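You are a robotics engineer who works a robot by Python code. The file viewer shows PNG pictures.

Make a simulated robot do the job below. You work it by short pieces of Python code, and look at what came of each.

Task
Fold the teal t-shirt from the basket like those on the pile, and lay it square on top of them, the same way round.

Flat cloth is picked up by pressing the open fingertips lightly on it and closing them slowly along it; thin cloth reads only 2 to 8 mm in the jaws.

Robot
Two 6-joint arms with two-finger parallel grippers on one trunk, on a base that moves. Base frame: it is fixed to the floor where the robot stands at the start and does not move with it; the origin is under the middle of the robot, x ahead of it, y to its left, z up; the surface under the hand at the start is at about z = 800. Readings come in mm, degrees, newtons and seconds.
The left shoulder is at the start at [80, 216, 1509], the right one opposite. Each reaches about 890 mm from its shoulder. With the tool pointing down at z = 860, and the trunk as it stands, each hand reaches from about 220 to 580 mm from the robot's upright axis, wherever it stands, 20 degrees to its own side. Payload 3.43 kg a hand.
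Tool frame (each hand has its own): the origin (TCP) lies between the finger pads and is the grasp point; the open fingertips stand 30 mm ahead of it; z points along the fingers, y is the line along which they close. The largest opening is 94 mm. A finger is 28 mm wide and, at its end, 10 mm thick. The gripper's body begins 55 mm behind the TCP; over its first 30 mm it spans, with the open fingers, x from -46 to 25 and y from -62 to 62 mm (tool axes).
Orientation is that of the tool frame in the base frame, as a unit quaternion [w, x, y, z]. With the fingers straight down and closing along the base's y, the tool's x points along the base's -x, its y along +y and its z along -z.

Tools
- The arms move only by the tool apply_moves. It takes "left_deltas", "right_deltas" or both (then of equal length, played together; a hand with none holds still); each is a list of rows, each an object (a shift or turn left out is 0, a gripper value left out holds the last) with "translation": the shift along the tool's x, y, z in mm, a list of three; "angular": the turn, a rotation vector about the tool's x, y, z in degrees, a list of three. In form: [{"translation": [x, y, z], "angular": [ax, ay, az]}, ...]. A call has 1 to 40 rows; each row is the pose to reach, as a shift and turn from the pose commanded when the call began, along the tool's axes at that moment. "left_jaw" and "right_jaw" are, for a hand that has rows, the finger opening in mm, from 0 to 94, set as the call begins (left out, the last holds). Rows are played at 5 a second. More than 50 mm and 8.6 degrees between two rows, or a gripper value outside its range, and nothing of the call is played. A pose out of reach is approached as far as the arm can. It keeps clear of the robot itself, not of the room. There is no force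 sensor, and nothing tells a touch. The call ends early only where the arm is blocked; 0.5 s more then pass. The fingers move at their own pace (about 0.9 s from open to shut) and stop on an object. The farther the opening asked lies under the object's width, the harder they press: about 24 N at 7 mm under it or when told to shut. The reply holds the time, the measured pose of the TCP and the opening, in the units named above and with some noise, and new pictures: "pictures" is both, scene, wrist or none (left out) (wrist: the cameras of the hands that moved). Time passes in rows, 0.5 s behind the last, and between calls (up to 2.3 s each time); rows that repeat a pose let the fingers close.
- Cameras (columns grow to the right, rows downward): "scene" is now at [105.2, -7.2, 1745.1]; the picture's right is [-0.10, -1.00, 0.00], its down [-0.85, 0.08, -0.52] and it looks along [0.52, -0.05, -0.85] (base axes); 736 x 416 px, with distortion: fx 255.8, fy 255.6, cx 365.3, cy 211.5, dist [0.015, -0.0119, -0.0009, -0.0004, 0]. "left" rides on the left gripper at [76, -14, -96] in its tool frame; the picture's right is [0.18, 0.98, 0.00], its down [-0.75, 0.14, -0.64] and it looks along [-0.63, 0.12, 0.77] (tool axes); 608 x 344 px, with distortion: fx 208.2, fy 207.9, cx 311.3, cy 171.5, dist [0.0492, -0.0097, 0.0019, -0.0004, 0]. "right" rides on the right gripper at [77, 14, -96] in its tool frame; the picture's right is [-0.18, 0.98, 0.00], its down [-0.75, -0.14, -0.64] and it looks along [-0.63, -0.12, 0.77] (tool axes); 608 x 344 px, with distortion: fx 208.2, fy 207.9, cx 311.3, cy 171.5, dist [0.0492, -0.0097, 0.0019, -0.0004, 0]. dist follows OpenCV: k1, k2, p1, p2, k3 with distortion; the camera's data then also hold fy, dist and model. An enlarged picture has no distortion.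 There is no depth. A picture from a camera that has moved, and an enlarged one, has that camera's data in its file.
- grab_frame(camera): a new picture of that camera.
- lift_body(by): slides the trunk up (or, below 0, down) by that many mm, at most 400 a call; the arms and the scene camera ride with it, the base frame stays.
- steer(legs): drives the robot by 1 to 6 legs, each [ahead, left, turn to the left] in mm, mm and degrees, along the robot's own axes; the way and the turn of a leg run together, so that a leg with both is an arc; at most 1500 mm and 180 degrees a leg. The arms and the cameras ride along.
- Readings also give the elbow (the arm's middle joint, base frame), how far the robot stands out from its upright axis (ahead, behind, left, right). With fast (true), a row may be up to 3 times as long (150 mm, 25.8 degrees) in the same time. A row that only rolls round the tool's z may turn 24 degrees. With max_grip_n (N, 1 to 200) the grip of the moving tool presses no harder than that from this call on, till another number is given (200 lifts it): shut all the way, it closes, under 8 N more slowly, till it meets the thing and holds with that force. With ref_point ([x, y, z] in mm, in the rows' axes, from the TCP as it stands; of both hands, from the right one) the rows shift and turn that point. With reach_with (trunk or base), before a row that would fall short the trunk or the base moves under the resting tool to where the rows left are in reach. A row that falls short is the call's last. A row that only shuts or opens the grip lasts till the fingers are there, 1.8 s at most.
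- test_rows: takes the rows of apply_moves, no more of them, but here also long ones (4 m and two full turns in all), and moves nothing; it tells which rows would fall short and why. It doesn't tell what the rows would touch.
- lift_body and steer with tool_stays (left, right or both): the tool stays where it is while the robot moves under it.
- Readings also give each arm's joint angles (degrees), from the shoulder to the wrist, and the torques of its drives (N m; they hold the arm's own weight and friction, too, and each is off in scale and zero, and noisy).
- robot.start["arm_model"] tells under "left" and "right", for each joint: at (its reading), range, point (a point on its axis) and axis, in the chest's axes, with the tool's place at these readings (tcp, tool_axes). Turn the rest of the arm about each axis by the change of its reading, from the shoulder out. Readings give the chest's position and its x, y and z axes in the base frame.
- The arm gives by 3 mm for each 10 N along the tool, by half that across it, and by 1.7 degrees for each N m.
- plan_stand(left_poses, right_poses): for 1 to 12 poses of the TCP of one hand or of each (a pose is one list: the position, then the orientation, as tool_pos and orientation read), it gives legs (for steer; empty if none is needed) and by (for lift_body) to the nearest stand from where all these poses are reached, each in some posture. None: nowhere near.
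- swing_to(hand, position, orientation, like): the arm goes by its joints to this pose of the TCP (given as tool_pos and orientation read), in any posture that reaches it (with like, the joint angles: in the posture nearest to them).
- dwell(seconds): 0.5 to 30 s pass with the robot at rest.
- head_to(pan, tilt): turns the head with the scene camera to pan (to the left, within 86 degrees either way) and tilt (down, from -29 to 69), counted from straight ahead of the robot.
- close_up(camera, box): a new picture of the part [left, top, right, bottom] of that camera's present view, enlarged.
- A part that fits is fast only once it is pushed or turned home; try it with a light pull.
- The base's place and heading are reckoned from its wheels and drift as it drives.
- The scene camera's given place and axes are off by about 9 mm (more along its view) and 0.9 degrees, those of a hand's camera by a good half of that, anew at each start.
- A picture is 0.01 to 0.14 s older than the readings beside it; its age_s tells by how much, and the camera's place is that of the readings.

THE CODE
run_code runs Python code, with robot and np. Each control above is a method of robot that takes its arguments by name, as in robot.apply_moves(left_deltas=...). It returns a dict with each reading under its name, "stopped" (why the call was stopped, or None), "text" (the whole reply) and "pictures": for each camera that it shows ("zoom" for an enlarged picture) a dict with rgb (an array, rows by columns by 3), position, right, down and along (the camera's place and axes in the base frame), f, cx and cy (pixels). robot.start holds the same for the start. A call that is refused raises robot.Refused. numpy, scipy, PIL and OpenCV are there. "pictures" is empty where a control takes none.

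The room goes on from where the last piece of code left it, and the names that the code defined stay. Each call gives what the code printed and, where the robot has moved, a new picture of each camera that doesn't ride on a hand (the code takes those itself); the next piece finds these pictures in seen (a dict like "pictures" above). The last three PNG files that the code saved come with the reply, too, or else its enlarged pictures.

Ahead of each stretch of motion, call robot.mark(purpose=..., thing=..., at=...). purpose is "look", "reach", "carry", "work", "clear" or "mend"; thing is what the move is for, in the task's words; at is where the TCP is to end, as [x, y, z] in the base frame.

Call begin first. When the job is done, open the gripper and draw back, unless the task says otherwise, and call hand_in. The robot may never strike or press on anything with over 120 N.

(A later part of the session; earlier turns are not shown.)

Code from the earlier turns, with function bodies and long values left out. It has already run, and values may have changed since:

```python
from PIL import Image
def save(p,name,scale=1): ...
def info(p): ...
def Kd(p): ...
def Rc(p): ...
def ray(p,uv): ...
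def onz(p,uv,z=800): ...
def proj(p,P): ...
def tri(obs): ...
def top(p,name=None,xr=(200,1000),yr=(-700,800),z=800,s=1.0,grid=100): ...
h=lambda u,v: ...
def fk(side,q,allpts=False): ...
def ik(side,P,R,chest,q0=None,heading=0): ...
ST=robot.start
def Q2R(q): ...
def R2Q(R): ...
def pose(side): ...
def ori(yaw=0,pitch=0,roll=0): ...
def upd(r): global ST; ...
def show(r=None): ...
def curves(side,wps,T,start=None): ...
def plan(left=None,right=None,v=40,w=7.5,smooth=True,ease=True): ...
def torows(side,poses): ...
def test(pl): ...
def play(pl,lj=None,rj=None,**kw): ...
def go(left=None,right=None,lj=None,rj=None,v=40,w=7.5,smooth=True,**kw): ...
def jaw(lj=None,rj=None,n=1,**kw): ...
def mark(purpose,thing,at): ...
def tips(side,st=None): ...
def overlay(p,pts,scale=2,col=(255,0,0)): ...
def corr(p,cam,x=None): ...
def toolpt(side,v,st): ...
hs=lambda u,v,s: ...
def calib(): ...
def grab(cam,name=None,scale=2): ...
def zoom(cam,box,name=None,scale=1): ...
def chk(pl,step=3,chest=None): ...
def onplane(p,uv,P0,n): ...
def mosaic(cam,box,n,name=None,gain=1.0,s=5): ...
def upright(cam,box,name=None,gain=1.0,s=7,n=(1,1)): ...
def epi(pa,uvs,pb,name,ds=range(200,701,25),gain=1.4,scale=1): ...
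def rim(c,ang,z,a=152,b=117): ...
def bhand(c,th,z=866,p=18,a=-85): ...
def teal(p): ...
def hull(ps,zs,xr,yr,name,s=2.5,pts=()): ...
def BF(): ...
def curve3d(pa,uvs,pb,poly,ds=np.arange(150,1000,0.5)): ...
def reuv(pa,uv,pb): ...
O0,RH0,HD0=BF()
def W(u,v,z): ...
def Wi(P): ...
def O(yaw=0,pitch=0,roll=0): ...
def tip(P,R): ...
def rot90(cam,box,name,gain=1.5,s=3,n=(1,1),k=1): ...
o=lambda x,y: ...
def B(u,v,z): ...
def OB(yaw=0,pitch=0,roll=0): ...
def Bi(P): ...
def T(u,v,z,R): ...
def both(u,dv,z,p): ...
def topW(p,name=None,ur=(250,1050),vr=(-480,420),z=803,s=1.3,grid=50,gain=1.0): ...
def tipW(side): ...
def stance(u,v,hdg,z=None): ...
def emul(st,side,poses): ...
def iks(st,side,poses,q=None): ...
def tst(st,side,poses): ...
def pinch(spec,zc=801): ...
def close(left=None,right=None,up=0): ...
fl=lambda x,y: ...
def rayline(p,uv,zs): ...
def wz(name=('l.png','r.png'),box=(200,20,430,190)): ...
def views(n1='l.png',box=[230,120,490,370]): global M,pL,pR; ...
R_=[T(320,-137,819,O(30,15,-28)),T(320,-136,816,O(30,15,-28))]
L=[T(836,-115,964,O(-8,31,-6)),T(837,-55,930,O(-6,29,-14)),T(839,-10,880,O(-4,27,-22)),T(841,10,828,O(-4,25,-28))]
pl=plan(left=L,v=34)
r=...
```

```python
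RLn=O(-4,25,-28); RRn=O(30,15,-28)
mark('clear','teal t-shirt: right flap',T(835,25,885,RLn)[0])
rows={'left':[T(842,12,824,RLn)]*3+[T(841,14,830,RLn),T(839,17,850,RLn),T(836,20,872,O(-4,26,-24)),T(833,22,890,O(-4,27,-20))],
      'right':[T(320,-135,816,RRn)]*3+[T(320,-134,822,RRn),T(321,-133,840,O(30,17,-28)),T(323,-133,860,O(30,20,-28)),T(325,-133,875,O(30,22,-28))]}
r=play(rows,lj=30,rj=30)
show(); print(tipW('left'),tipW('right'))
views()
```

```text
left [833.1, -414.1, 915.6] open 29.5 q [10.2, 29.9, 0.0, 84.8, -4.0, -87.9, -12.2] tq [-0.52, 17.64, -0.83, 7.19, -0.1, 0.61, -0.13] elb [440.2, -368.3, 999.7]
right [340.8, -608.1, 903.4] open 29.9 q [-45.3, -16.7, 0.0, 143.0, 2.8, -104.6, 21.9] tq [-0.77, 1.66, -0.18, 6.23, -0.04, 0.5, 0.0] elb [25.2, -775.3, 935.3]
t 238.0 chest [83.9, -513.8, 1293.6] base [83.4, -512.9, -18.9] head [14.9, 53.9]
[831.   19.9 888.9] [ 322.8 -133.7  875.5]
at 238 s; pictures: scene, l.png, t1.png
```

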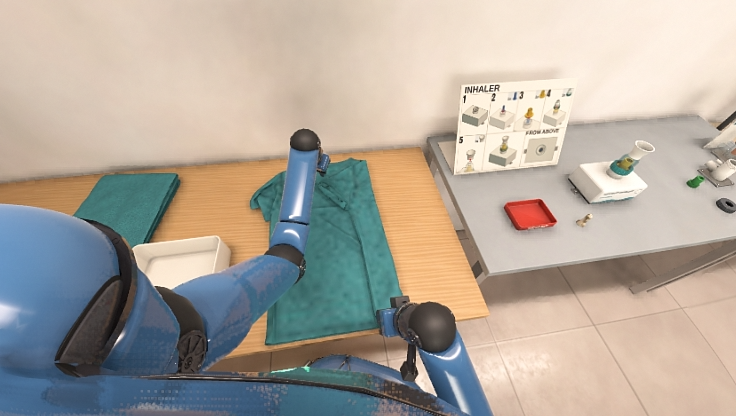

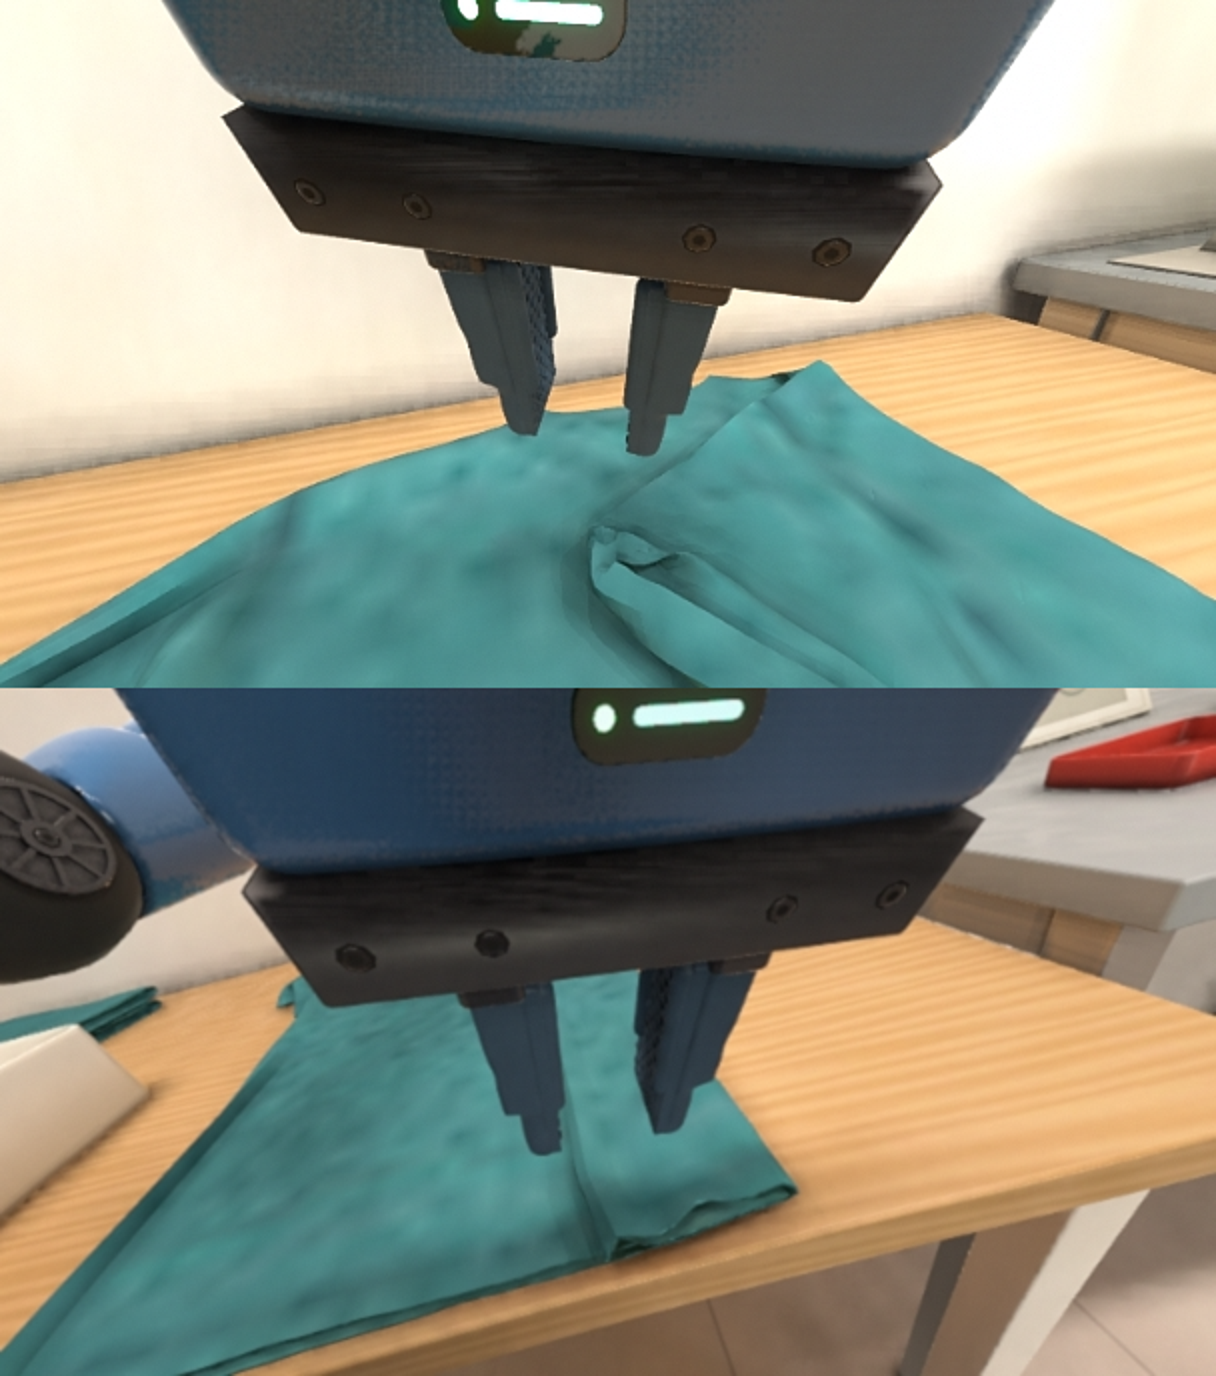

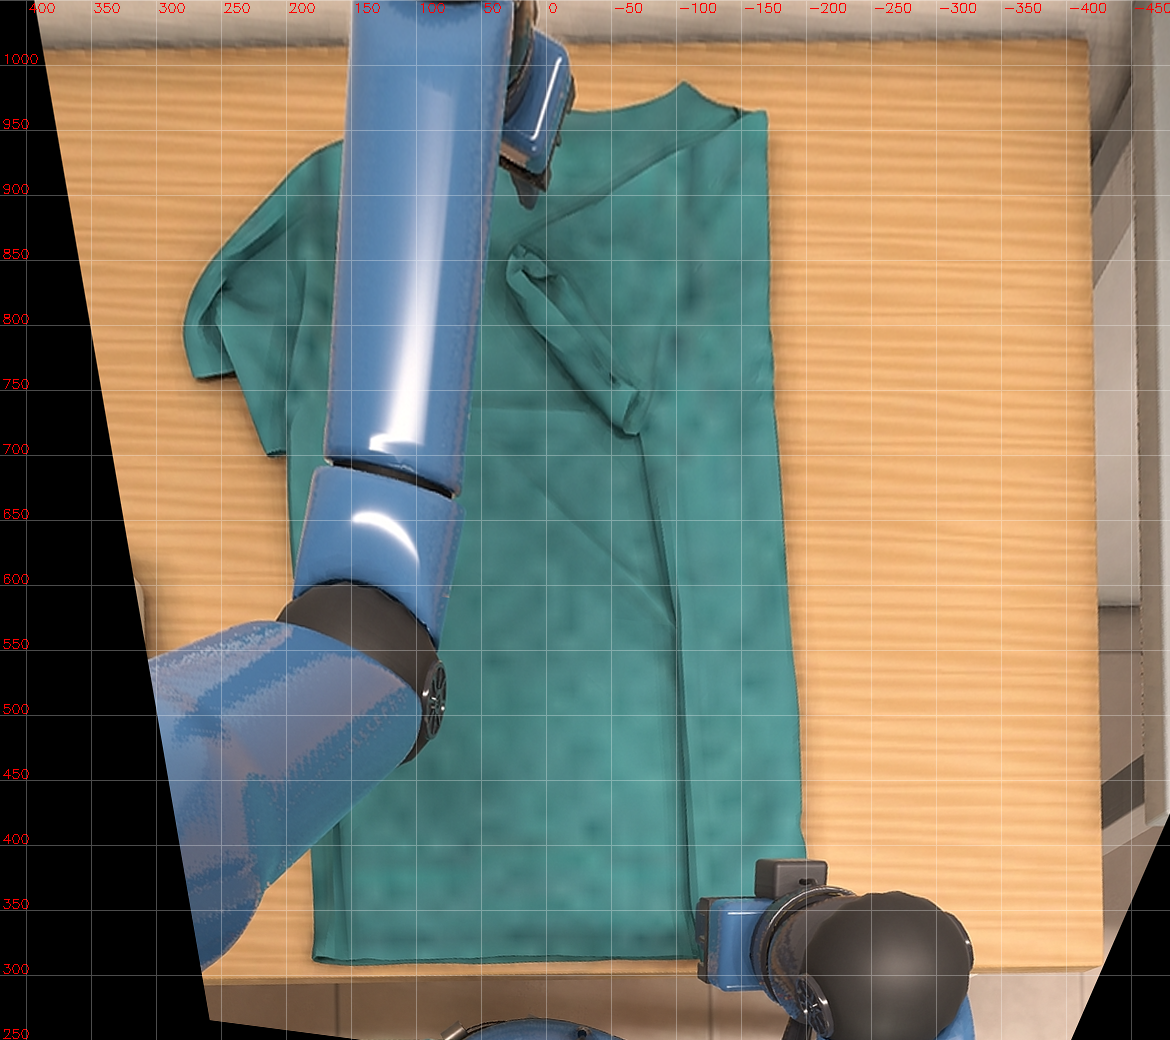

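```python
zL=mosaic('left',[160,0,380,130],(2,1),None,1.0,6); Image.fromarray(zL['rgb'][::-1,::-1]).save('z1.png')
zS=mosaic('scene',[305,165,365,225],(1,1),'z2.png',1.2,14)
zR=mosaic('right',[260,90,440,200],(1,1),None,1.1,6); Image.fromarray(zR['rgb'][::-1,::-1]).save('z3.png')
```

```text
at 238 s; pictures: z1.png, z2.png, z3.png
```

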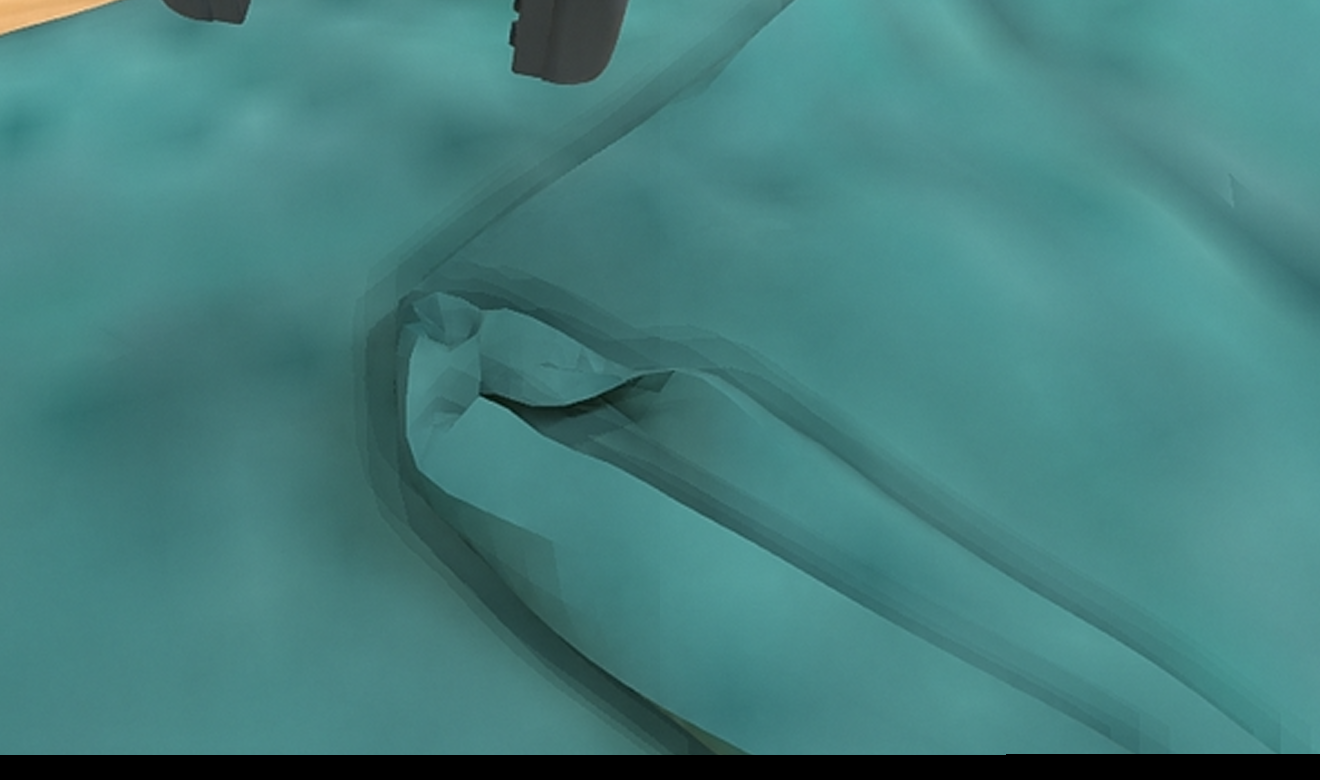

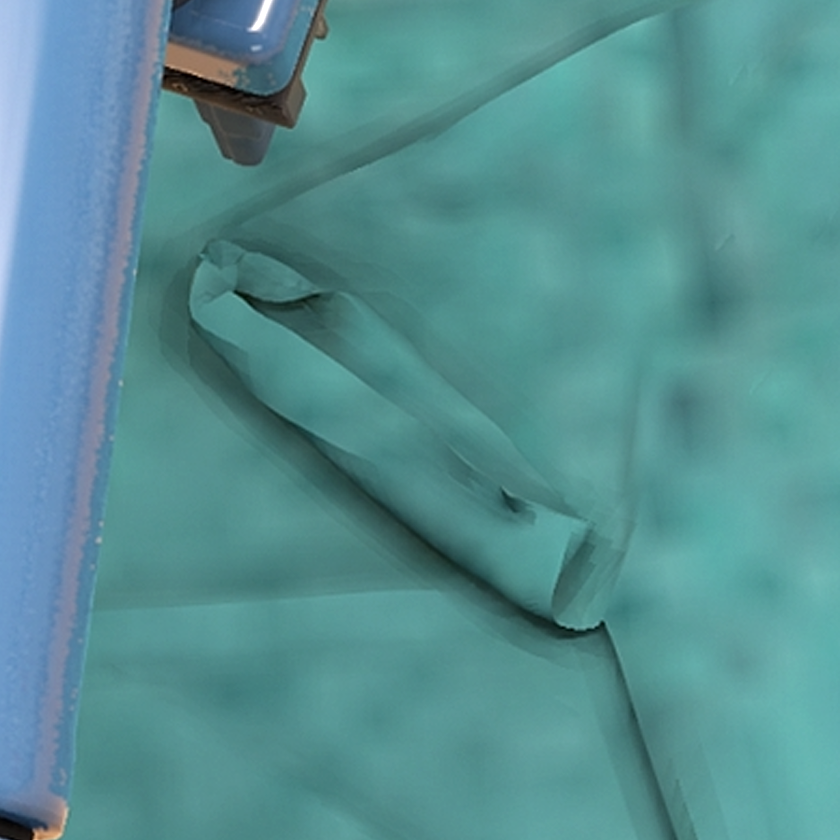

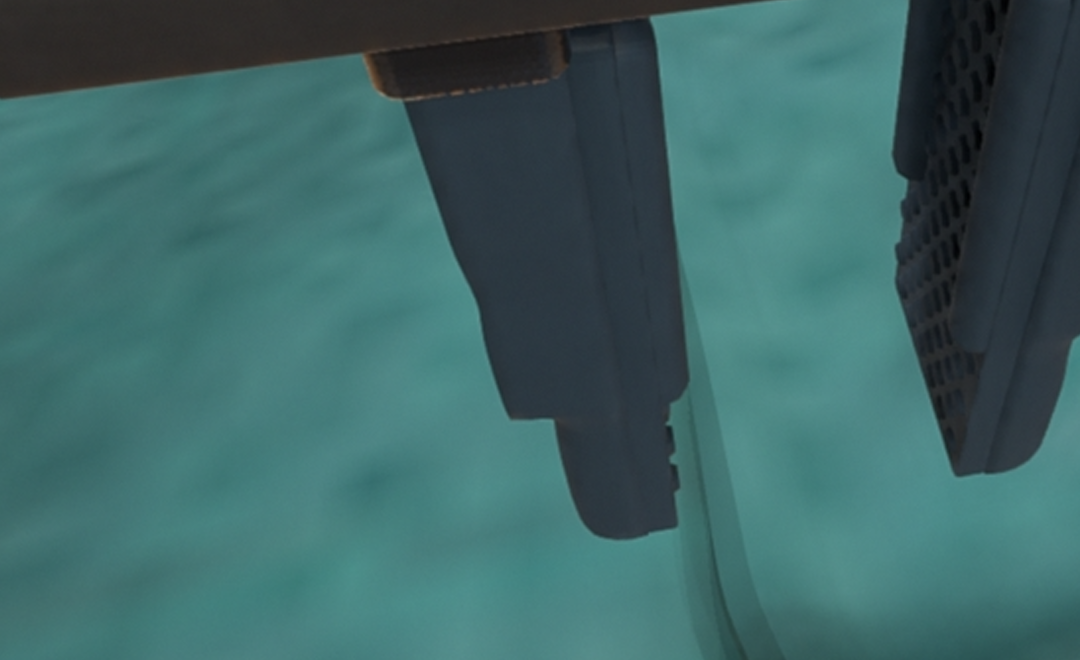

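```python
H_,W_=zL['rgb'].shape[:2]
fl=lambda x,y:(W_-1-x,H_-1-y)
for a,b in [((233,292),(482,396)),((325,294),(672,371)),((220,240),(440,293)),((193,311),(420,472)),((245,367),(553,542)),((440,133),(712,85))]:
    X,e=tri([(zS,a),(zL,fl(*b))]); print(Wi(X).round(1),e)
for a in [(585,520),(505,490),(580,630),(430,440),(460,420),(380,500),(390,390)]:
    print(a,Wi(onz(zS,a,818)[0]).round(1))
```

```text
[816.6  16.  830.5] [0.1, 0.1]
[813.7  -8.1 830.1] [0.3, 0.3]
[828.5  18.1 837.2] [0.5, 0.5]
[804.2  26.  837.4] [0.5, 0.5]
[799.3  13.3 822.9] [2.3, 2.3]
[876.1 -42.  820.8] [1.1, 1.1]
(585, 520) [738.9 -69.7 818. ]
(505, 490) [751.2 -50.1 818. ]
(580, 630) [704.1 -65.4 818. ]
(430, 440) [770.2 -32.  818. ]
(460, 420) [776.  -40.2 818. ]
(380, 500) [751.8 -18.  818. ]
(390, 390) [788.4 -22.7 818. ]
at 238 s; pictures: none, as the robot has not moved
```

```python
Rw=O(-49,24,0)
d=np.array([-.65,.76]); s0=np.array([818,-56.])
L=[T(826,-45,858,O(-35,25,-5)),T(820,-58,832,Rw),T(*(s0+d*4),821,Rw),T(*(s0+d*55),820,Rw)]
pl=plan(left=L,v=[35,20,12,18]); r=test(pl)
if 'every row' in r['text']:
    mark('work','teal t-shirt: smooth right cuff',L[-1][0])
    r=play(pl,lj=58)
    show(); print(tipW('left'))
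    pL=grab('left'); Image.fromarray(pL['rgb'][::-1,::-1]).resize((1216,688),Image.BICUBIC).save('l.png')
    M=mosaic('scene',[230,120,490,370],(2,2),None,1.1,4); topW(M,'t1.png',(600,1020),(-260,200),806,2)
```

```text
9 rows: every row is in reach
left [792.4, -442.3, 847.2] open 57.9 q [13.5, 25.7, 0.0, 80.0, 14.9, -87.0, -37.9] tq [-0.55, 16.12, -0.84, 7.51, 0.28, 0.31, -0.07] elb [417.8, -352.4, 983.6]
right [341.1, -608.0, 903.1] open 29.9 q [-45.4, -16.7, 0.0, 142.9, 2.8, -104.5, 21.9] tq [-0.48, 1.42, -0.05, 6.47, 0.05, 0.43, -0.03] elb [25.2, -775.3, 935.3]
t 240.1 chest [84.1, -513.7, 1293.6] base [83.4, -512.9, -18.9] head [14.9, 53.9]
[782.9 -13.6 819.8]
at 241 s; pictures: scene, l.png, t1.png
```

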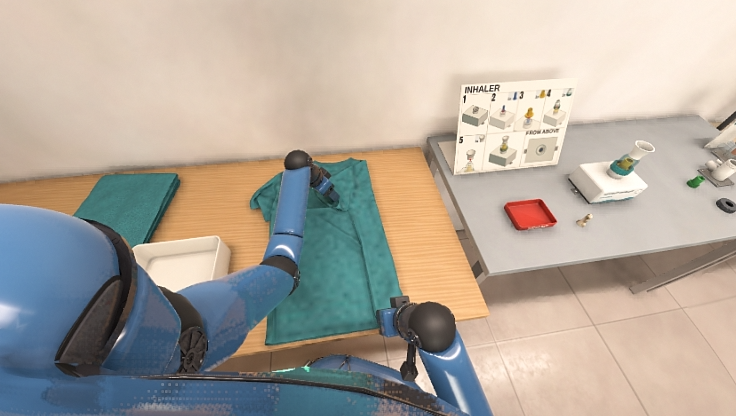

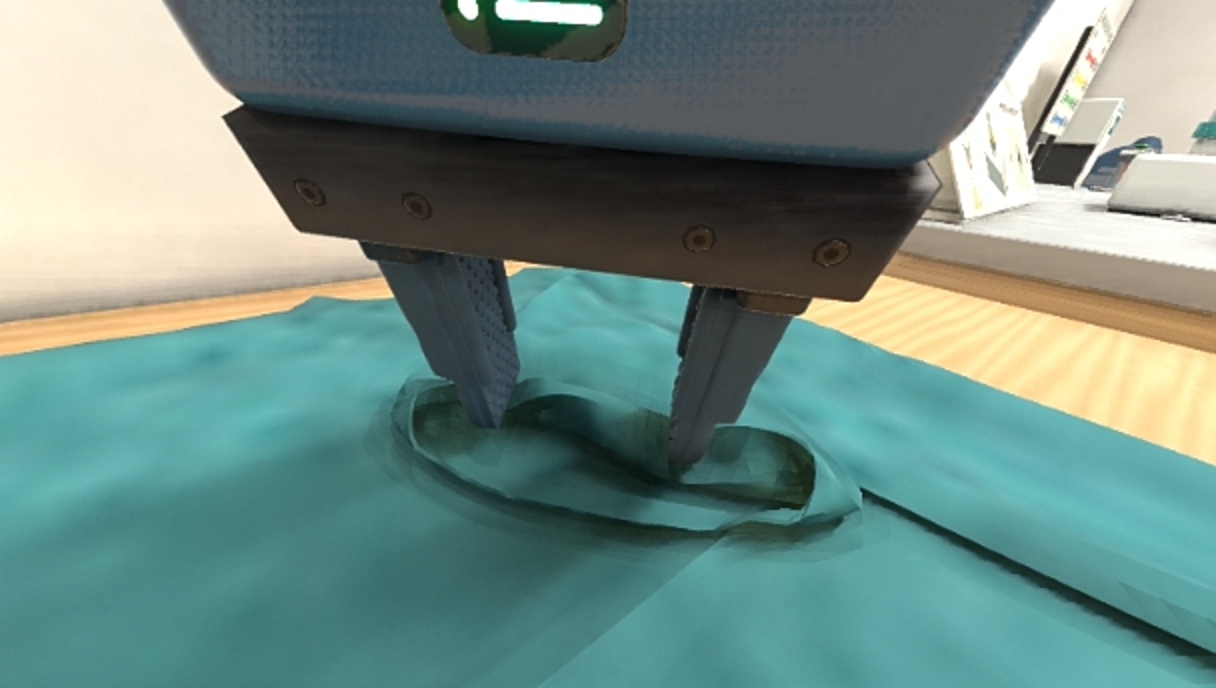

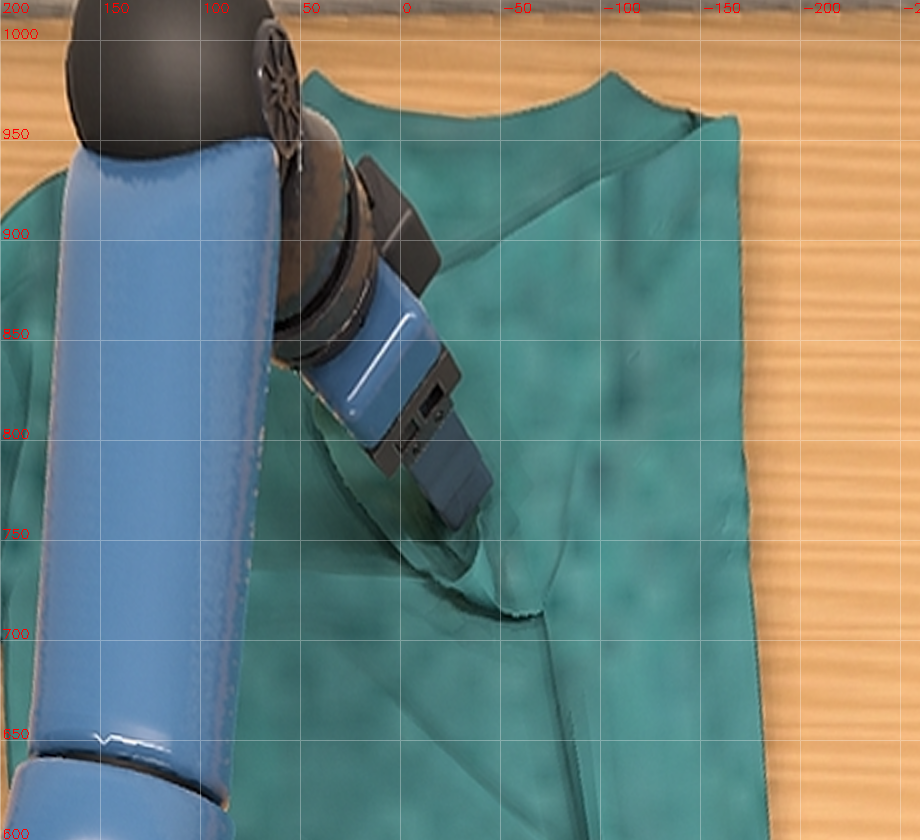

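```python
L=[T(*(s0+d*80),819,Rw),T(*(s0+d*108),820,Rw),T(*(s0+d*130),845,O(-44,24,0)),T(*(s0+d*150),885,O(-38,25,0))]
pl=plan(left=L,v=[18,18,25,35]); r=test(pl)
if 'every row' in r['text']:
    mark('work','teal t-shirt: smooth right cuff',L[-1][0])
    r=play(pl)
    show(); print(tipW('left'))
    pL=grab('left'); Image.fromarray(pL['rgb'][::-1,::-1]).resize((1216,688),Image.BICUBIC).save('l.png')
    M=mosaic('scene',[230,120,490,370],(2,2),None,1.1,4); topW(M,'t1.png',(600,1020),(-260,200),806,2)
```

```text
7 rows: every row is in reach
left [725.0, -375.9, 912.6] open 57.9 q [20.2, 16.3, 0.0, 106.5, 14.9, -101.7, -30.0] tq [-0.36, 13.08, -0.88, 6.58, 0.38, 0.31, -0.14] elb [365.9, -331.8, 956.9]
right [341.1, -608.0, 903.0] open 29.9 q [-45.4, -16.7, 0.0, 142.9, 2.8, -104.5, 21.9] tq [-0.22, 1.23, -0.15, 6.57, 0.03, 0.39, 0.0] elb [25.2, -775.3, 935.3]
t 242.4 chest [84.2, -513.8, 1293.6] base [83.4, -512.9, -18.9] head [14.9, 53.9]
[722.   58.2 885.4]
at 242 s; pictures: scene, l.png, t1.png
```

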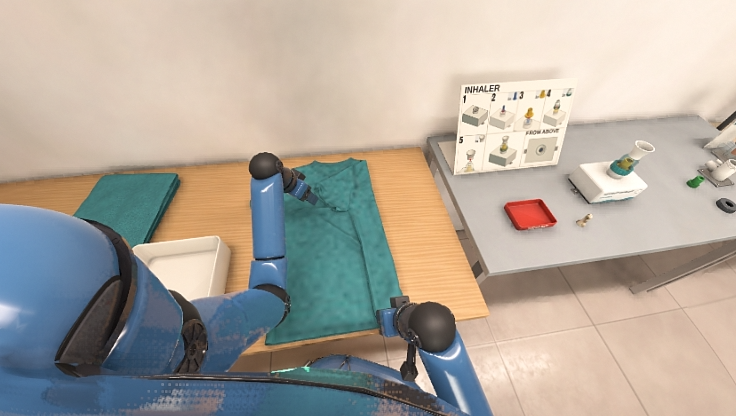

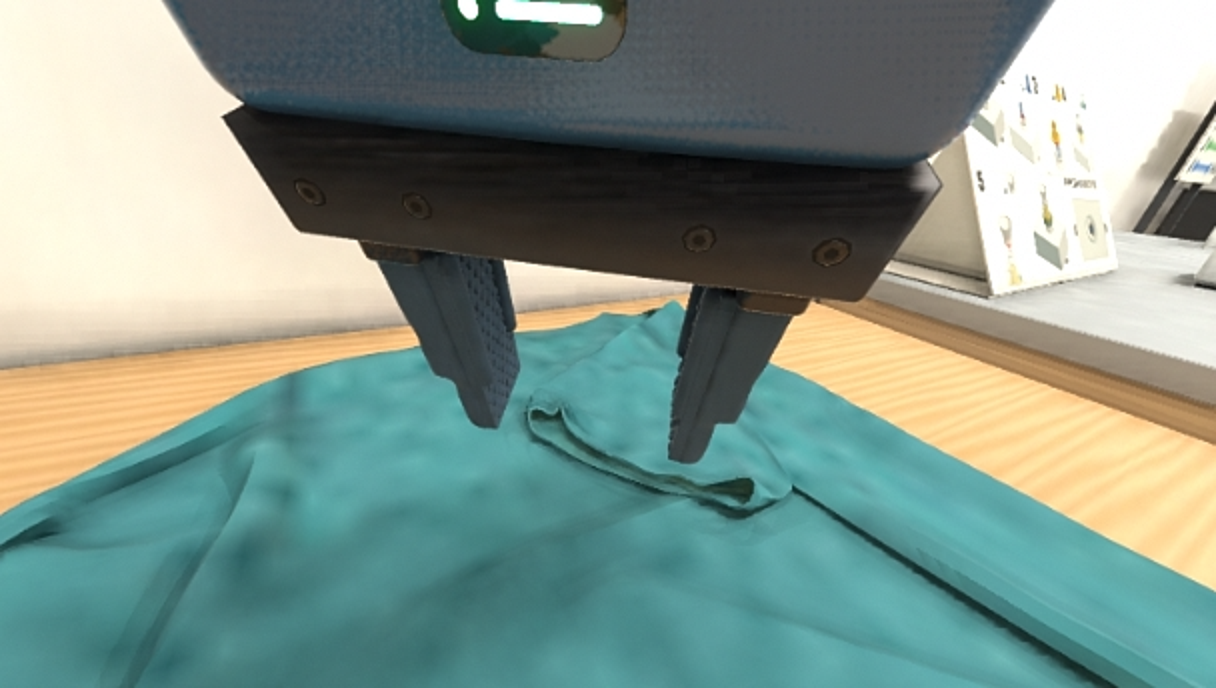

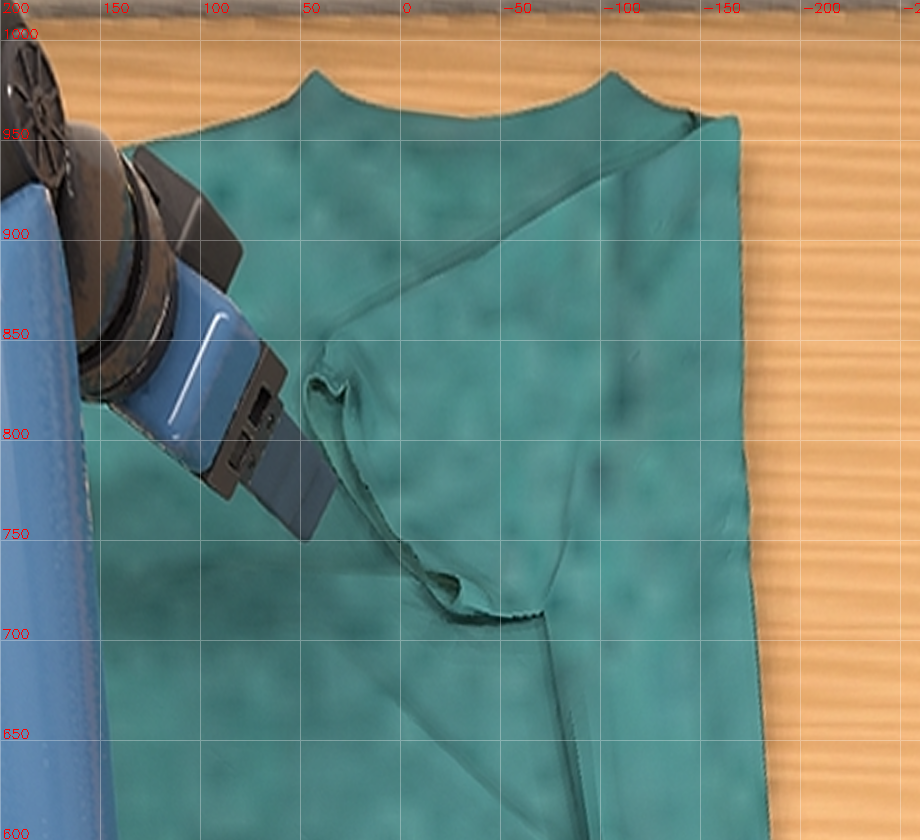

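```python
stL=stance(63,-55,23)
hr=T(742,255,895,O(12,30,0)); hl=T(322,176,870,O(-5,20,5))
l1=emul(stL,'left',[hl]); r1=emul(stL,'right',[hr])
print(Wi(tip(*l1[0])),Wi(tip(*r1[0])))
pl=plan(left=l1,right=r1,v=48)
r=test(pl); chk(pl,4)
near=[hl,T(324,172,807,O(-4,14,0)),T(303,160,810,O(-4,14,0)),T(304,135,850,O(-14,17,10)),T(305,85,868,O(-24,19,22)),T(306,40,845,O(-30,18,28)),T(307,18,816,O(-30,15,28)),T(309,18,875,O(-30,22,28))]
far=[hr,T(775,265,811,O(8,30,0)),T(800,240,880,O(8,30,0)),T(825,120,975,O(8,32,0)),T(835,0,945,O(6,29,0)),T(838,-90,828,O(4,25,0))]
print(tst(stL,'left',near)); print(tst(stL,'right',far))
iks(stL,'left',near); iks(stL,'right',far)
```

```text
[409.63637071 -52.31534927 870.        ] [ 759.08165192 -298.34176136  895.        ]
11 rows: every row is in reach
left 0 [ 710. -382.  912.] [  19.4   14.4    0.   109.3   14.9 -102.9  -29.3] 0.0 [ 356. -334.  952.]
left 4 [ 590. -435.  906.] [   9.7   -1.2    0.   128.8   12.1 -107.4  -23. ] 0.0 [ 258. -340.  931.]
left 8 [ 469. -488.  900.] [  -9.2  -16.1    0.   142.1    6.1 -106.    -9.9] 0.0 [ 172. -305.  935.]
left 10 [ 424. -507.  898.] [ -20.5  -20.5    0.   145.     2.7 -104.7   -1.4] 0.0 [ 158. -277.  941.]
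right 0 [ 363. -614.  904.] [ -42.8  -13.6    0.   140.6    2.2 -105.2   20.9] 0.0 [  45. -764.  933.]
right 4 [ 540. -662.  911.] [ -31.     9.6    0.   116.2   -4.5 -102.3   20.5] 0.0 [ 185. -723.  943.]
right 8 [ 717. -711.  918.] [-26.2  34.2   0.   77.7 -13.5 -87.1  29.5] 0.0 [ 322. -714. 1015.]
right 10 [ 784. -729.  921.] [-25.1  46.9   0.   54.3 -17.6 -76.8  36.4] 0.0 [ 378. -712. 1073.]
left hand would fall short: row 6, 7, 8 (row 6: the arm would meet the other arm; short by 14.0 mm and 1.0 degrees; the last pose is in reach with the trunk moved by 200.0 mm; with reach_with the robot looks for a place from which the rows are in reach)
right hand would fall short: row 2, 3 (row 2: the arm is stretched; short by 23.0 mm and 1.0 degrees; another posture of the arm reaches the last pose; with reach_with the robot looks for a place from which the rows are in reach)
left [322. 176. 870.] [ -20.5  -20.5    0.   145.     2.7 -104.7   -1.4] 0.0 elbow [-40. 171. 941.]
left [324. 172. 807.] [-22.6 -20.2   0.  133.9   1.1 -99.8  -4. ] 0.0 elbow [-38. 175. 941.]
left [303. 160. 810.] [-26.1 -23.7   0.  136.9   0.2 -99.2  -0.8] 0.0 elbow [-60. 181. 947.]
left [304. 135. 850.] [ -30.1  -22.7    0.   143.2    2.1 -103.7    3.9] 0.0 elbow [-52. 187. 945.]
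left [305.  85. 868.] [ -40.7  -20.2    0.   144.7    2.1 -105.6   16.6] 0.0 elbow [-34. 202. 941.]
left [306.  40. 845.] [ -50.2  -18.     0.   138.8    0.9 -102.8   25.6] 0.0 elbow [-16. 210. 938.]
left [307.  18. 816.] [ -55.   -15.7    0.   132.1   -0.5 -101.4   29.8] 0.0 elbow [ -1. 208. 935.]
left [309.  18. 875.] [ -54.9  -16.1    0.   142.3   -0.7 -104.2   29.6] 0.0 elbow [ -3. 209. 935.]
right [742. 255. 895.] [-25.1  46.9   0.   54.3 -17.6 -76.8  36.4] 0.0 elbow [ 415.   -7. 1073.]
right [775. 265. 811.] [-23.8  60.2   0.   12.5 -23.6 -48.7  50.2] 14.0 elbow [ 448.   21. 1146.]
right [800. 240. 880.] [-20.9  58.    0.   29.6 -19.1 -63.9  40.7] 0.0 elbow [ 456.    4. 1134.]
right [825. 120. 975.] [-11.   44.7   0.   72.5 -13.5 -87.9  23. ] 0.0 elbow [ 454.  -65. 1062.]
right [835.  -0. 945.] [  0.2  37.2   0.   82.1  -8.  -91.3  14.6] 0.0 elbow [ 449. -126. 1027.]
right [838. -90. 828.] [  9.4  30.6   0.   73.3  -4.1 -79.2   9.5] 0.0 elbow [ 430. -171. 1001.]
at 242 s; pictures: scene
```

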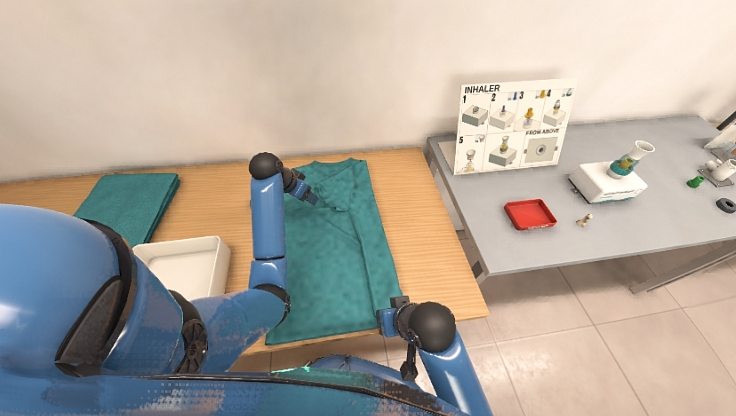

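```python
def tst2(st,L,R):
    return robot.test_rows(left_deltas=torows('left',emul(st,'left',L)),right_deltas=torows('right',emul(st,'right',R)))['text'][:400]
hr=T(742,250,895,O(20,32,0))
far=[hr,T(775,265,812,O(20,33,0)),T(785,255,850,O(20,33,0)),T(800,215,910,O(18,33,0)),T(825,120,975,O(12,32,0)),T(835,0,945,O(6,29,0)),T(838,-95,828,O(4,27,0)),T(830,-95,890,O(4,27,0))]
for s_ in [(63,-35,24),(63,-20,24),(63,-35,27)]:
    stL=stance(*s_); print(s_,tst2(stL,near,far)); iks(stL,'right',far[:3]+far[-2:-1]); iks(stL,'left',near[-2:-1])
```

```text
(63, -35, 24) every row is in reach
right [742. 250. 895.] [-21.4  39.1   0.   68.  -13.4 -78.   24.8] 0.0 elbow [ 404.  -16. 1036.]
right [775. 265. 812.] [-20.3  46.7   0.   38.6 -15.7 -55.7  29.8] 0.0 elbow [ 430.    2. 1072.]
right [785. 255. 850.] [-18.9  45.3   0.   48.1 -13.8 -63.2  25.9] 0.0 elbow [ 432.   -6. 1065.]
right [838. -95. 828.] [ 13.2  27.7   0.   77.5  -3.2 -78.3   6.7] 0.0 elbow [ 421. -162.  990.]
left [307.  18. 816.] [ -59.3  -13.3    0.   130.1   -1.4 -101.9   32.8] 0.0 elbow [  9. 221. 933.]
(63, -20, 24) left hand would fall short: row 8 (row 8: the arm would meet the robot's body; short by 43.0 mm and 6.0 degrees; no clear posture reaches the last pose from here; it does with the base -71.0 mm ahead and -71.0 to the left; it does with the tool turned by [-15.0, 0.0, -2.0] degrees about the base axes; with reach_with the robot looks for a place from which the rows are in reach)
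right [742. 250. 895.] [-20.3  37.2   0.   71.5 -12.8 -79.3  23.4] 0.0 elbow [ 401.  -11. 1027.]
right [775. 265. 812.] [-19.3  43.4   0.   44.8 -14.6 -58.3  27.6] 0.0 elbow [ 424.    5. 1056.]
right [785. 255. 850.] [-17.9  42.7   0.   52.9 -12.9 -65.1  24.1] 0.0 elbow [ 427.   -3. 1053.]
right [838. -95. 828.] [ 14.8  27.2   0.   78.2  -2.4 -78.5   5.1] 0.0 elbow [ 420. -152.  989.]
left [307.  18. 816.] [ -62.   -11.8    0.   128.9   -2.1 -102.2   35.3] 0.0 elbow [ 18. 233. 931.]
(63, -35, 27) every row is in reach
right [742. 250. 895.] [-18.4  36.9   0.   72.  -13.3 -79.8  24.3] 0.0 elbow [ 406.  -15. 1026.]
right [775. 265. 812.] [-17.3  42.9   0.   45.7 -15.1 -58.9  28.7] 0.0 elbow [ 428.    0. 1054.]
right [785. 255. 850.] [-15.9  42.3   0.   53.8 -13.4 -65.7  25.1] 0.0 elbow [ 431.   -7. 1051.]
right [838. -95. 828.] [ 17.   26.    0.   80.2  -2.8 -79.3   5.9] 0.0 elbow [ 421. -158.  984.]
left [307.  18. 816.] [ -60.6  -11.7    0.   128.8   -0.9 -102.1   31.3] 0.0 elbow [  5. 215. 931.]
at 242 s; pictures: scene
```

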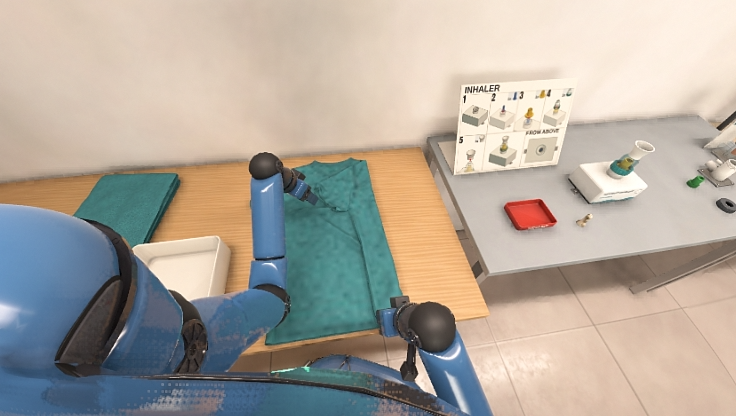

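```python
stL=stance(60,-42,26)
print(tst2(stL,near,far))
l1=emul(stL,'left',[hl]); r1=emul(stL,'right',[hr])
print(Wi(tip(*l1[0])),Wi(tip(*r1[0])))
pl=plan(left=l1,right=r1,v=48)
r=test(pl)
if 'every row' in r['text']:
    mark('reach','teal t-shirt: left sleeve tip and left hem corner',hr[0])
    r=play(pl,lj=44,rj=44)
    r=upd(robot.steer(legs=[[-3,-15.5,48.8]])); print(r['stopped'])
    r=upd(robot.head_to(pan=-15,tilt=54))
    show(); print(tipW('left'),tipW('right'),Wi(np.r_[ST['robot x, y, heading'][:2],0]), ST['robot x, y, heading'][2]-HD0)
    views(box=[240,120,500,370])
```

```text
every row is in reach
[400.0673474  -81.21904447 870.        ] [ 732.39562391 -348.49028616  895.        ]
11 rows: every row is in reach
None
left [329.4, -305.1, 895.6] open 43.6 q [-27.7, -18.0, 0.0, 142.7, 0.8, -104.9, 2.0] tq [-0.35, 2.41, -0.84, 6.87, 0.08, 0.38, -0.11] elb [-23.3, -301.7, 938.0]
right [743.0, -222.4, 920.4] open 43.9 q [-19.9, 39.3, 0.0, 67.7, -13.6, -78.1, 24.9] tq [-0.1, 12.85, -0.08, 7.26, -0.24, 0.56, 0.01] elb [425.3, -491.8, 1035.0]
t 249.0 chest [83.6, -528.7, 1293.2] base [82.9, -531.7, 27.7] head [-15.0, 53.9]
[332.4 162.8 867.4] [755.7 223.  894.9] [ 60.94979544 -45.45076936   0.        ] 23.8
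at 249 s; pictures: scene, l.png, t1.png
```

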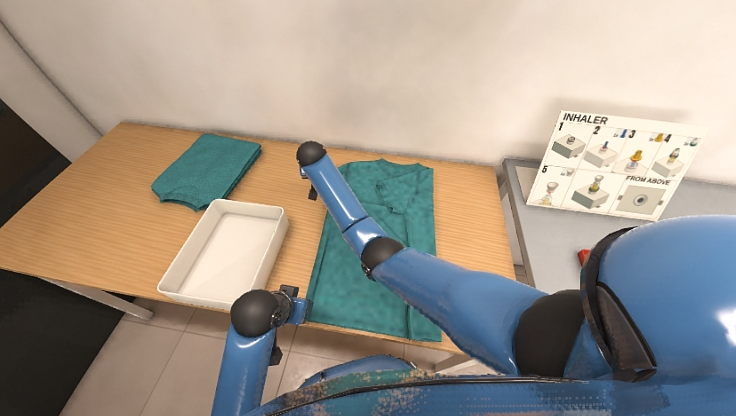

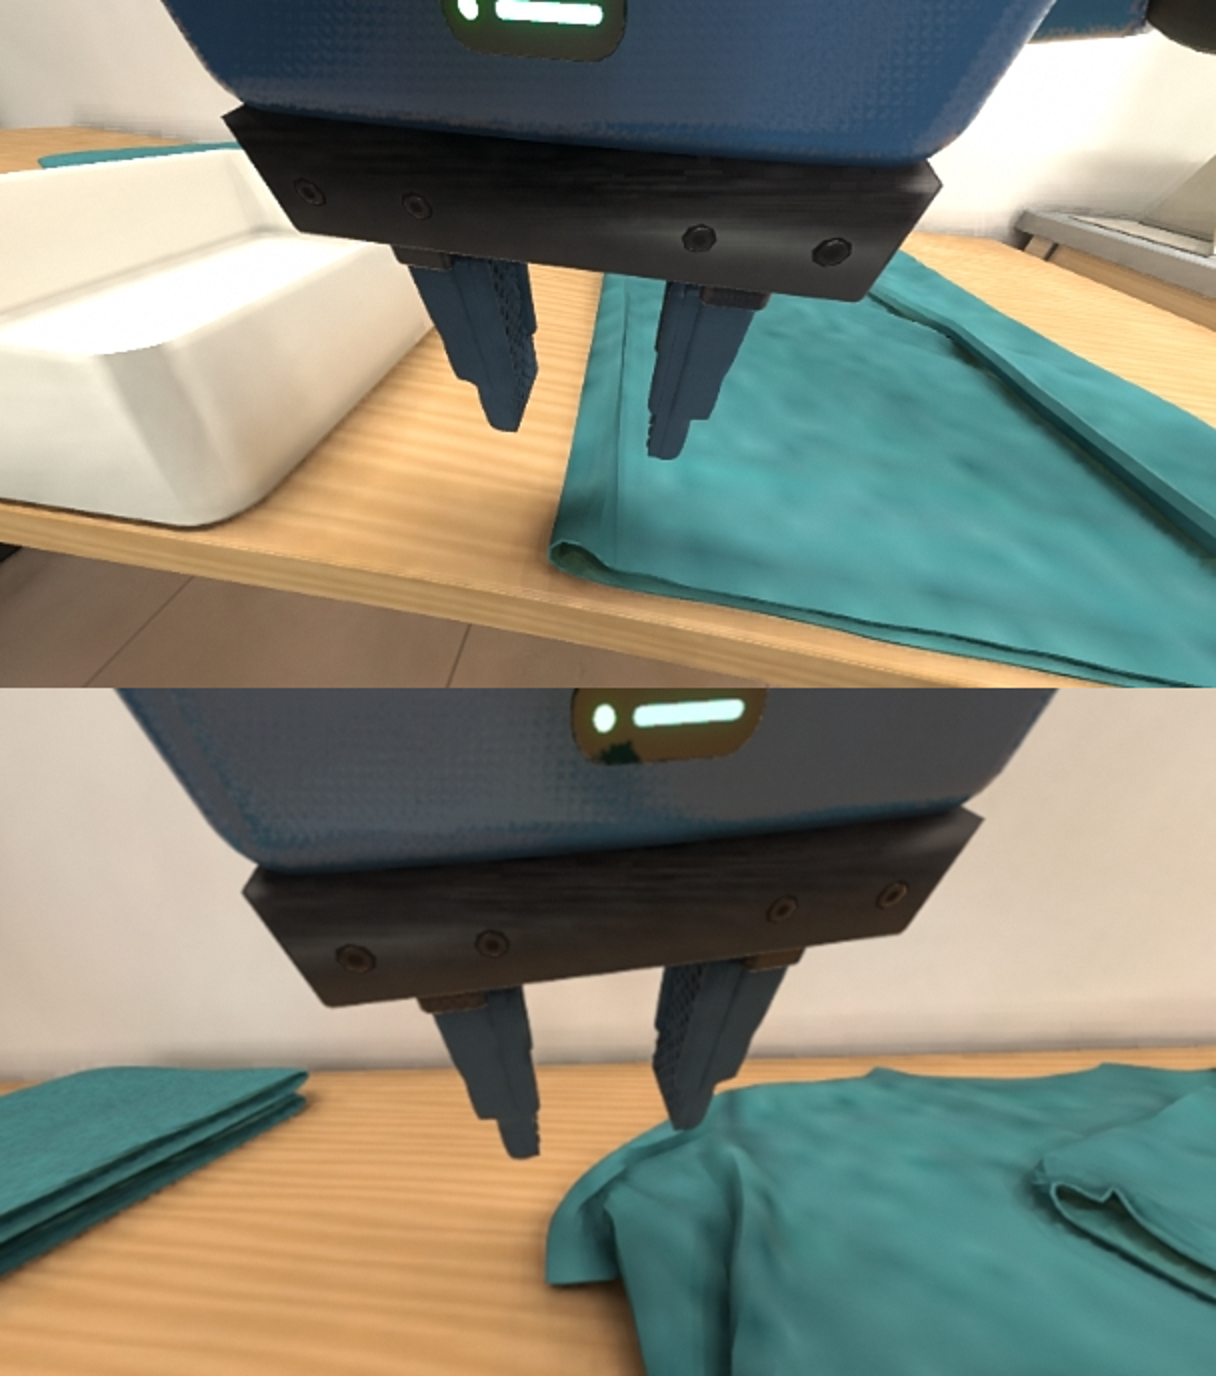

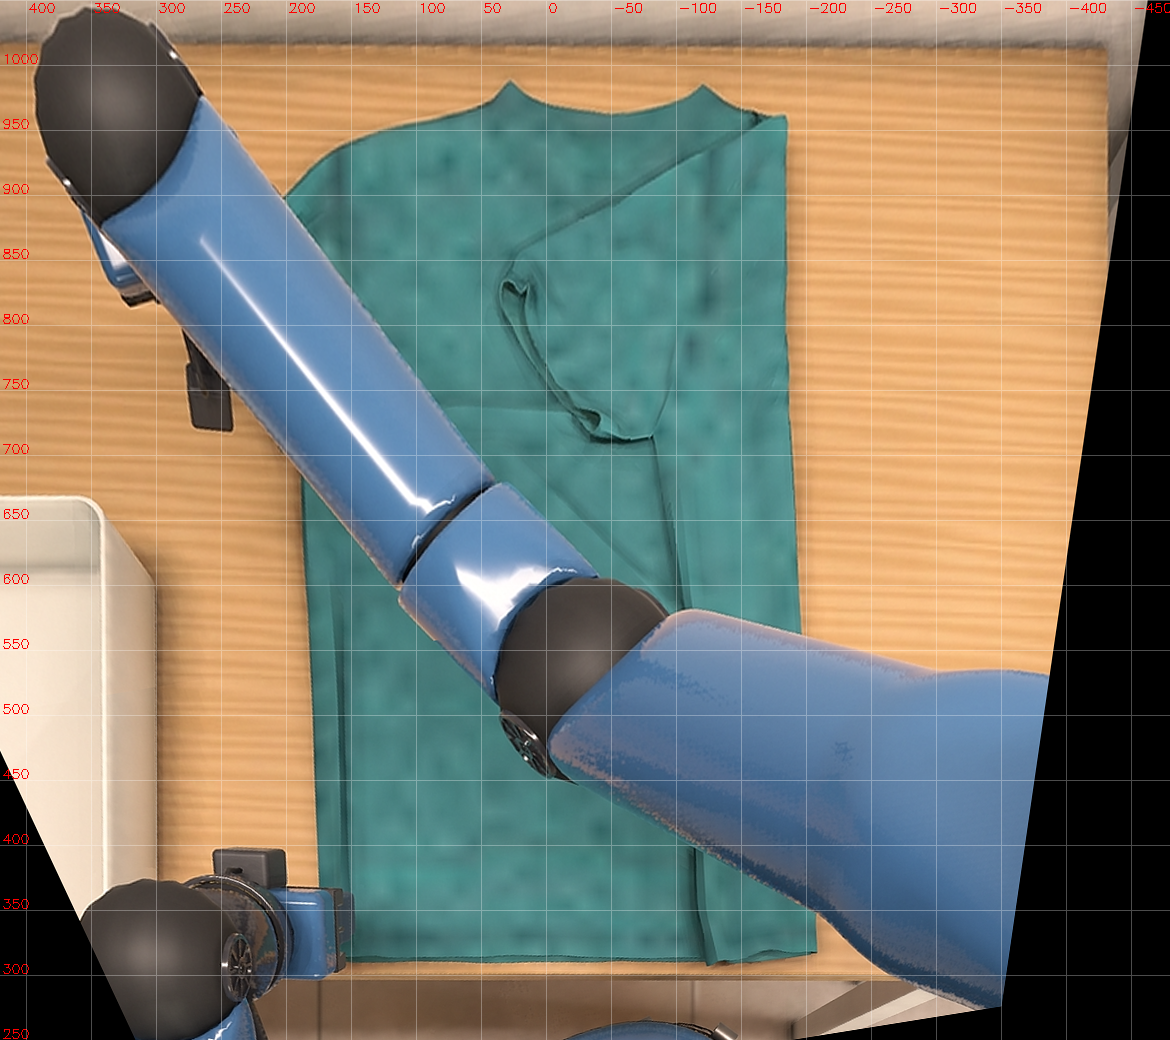

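```python
zR=mosaic('right',[200,0,400,170],(2,1),None,1.1,5); topW(zR,'t1.png',(690,930),(130,330),805,4,20)
zL=mosaic('left',[240,0,440,180],(1,1),None,1.1,5); topW(zL,'t2.png',(270,430),(80,260),804,4.5,20)
Image.fromarray(zR['rgb'][::-1,::-1]).save('z1.png')
stN=(np.array(ST['chest position']),ST['robot x, y, heading'][2])
print(tst2(stN,near,far)); iks(stN,'right',far[:3])
```

```text
every row is in reach
right [742. 250. 895.] [-22.   40.4   0.   65.7 -13.7 -77.1  25.4] 0.0 elbow [ 406.  -19. 1042.]
right [775. 265. 812.] [-20.9  49.3   0.   33.6 -16.4 -53.5  31.1] 0.0 elbow [ 434.    3. 1085.]
right [785. 255. 850.] [-19.6  47.2   0.   44.5 -14.2 -61.7  26.8] 0.0 elbow [ 433.   -8. 1074.]
at 249 s; pictures: scene, t1.png, t2.png, z1.png
```

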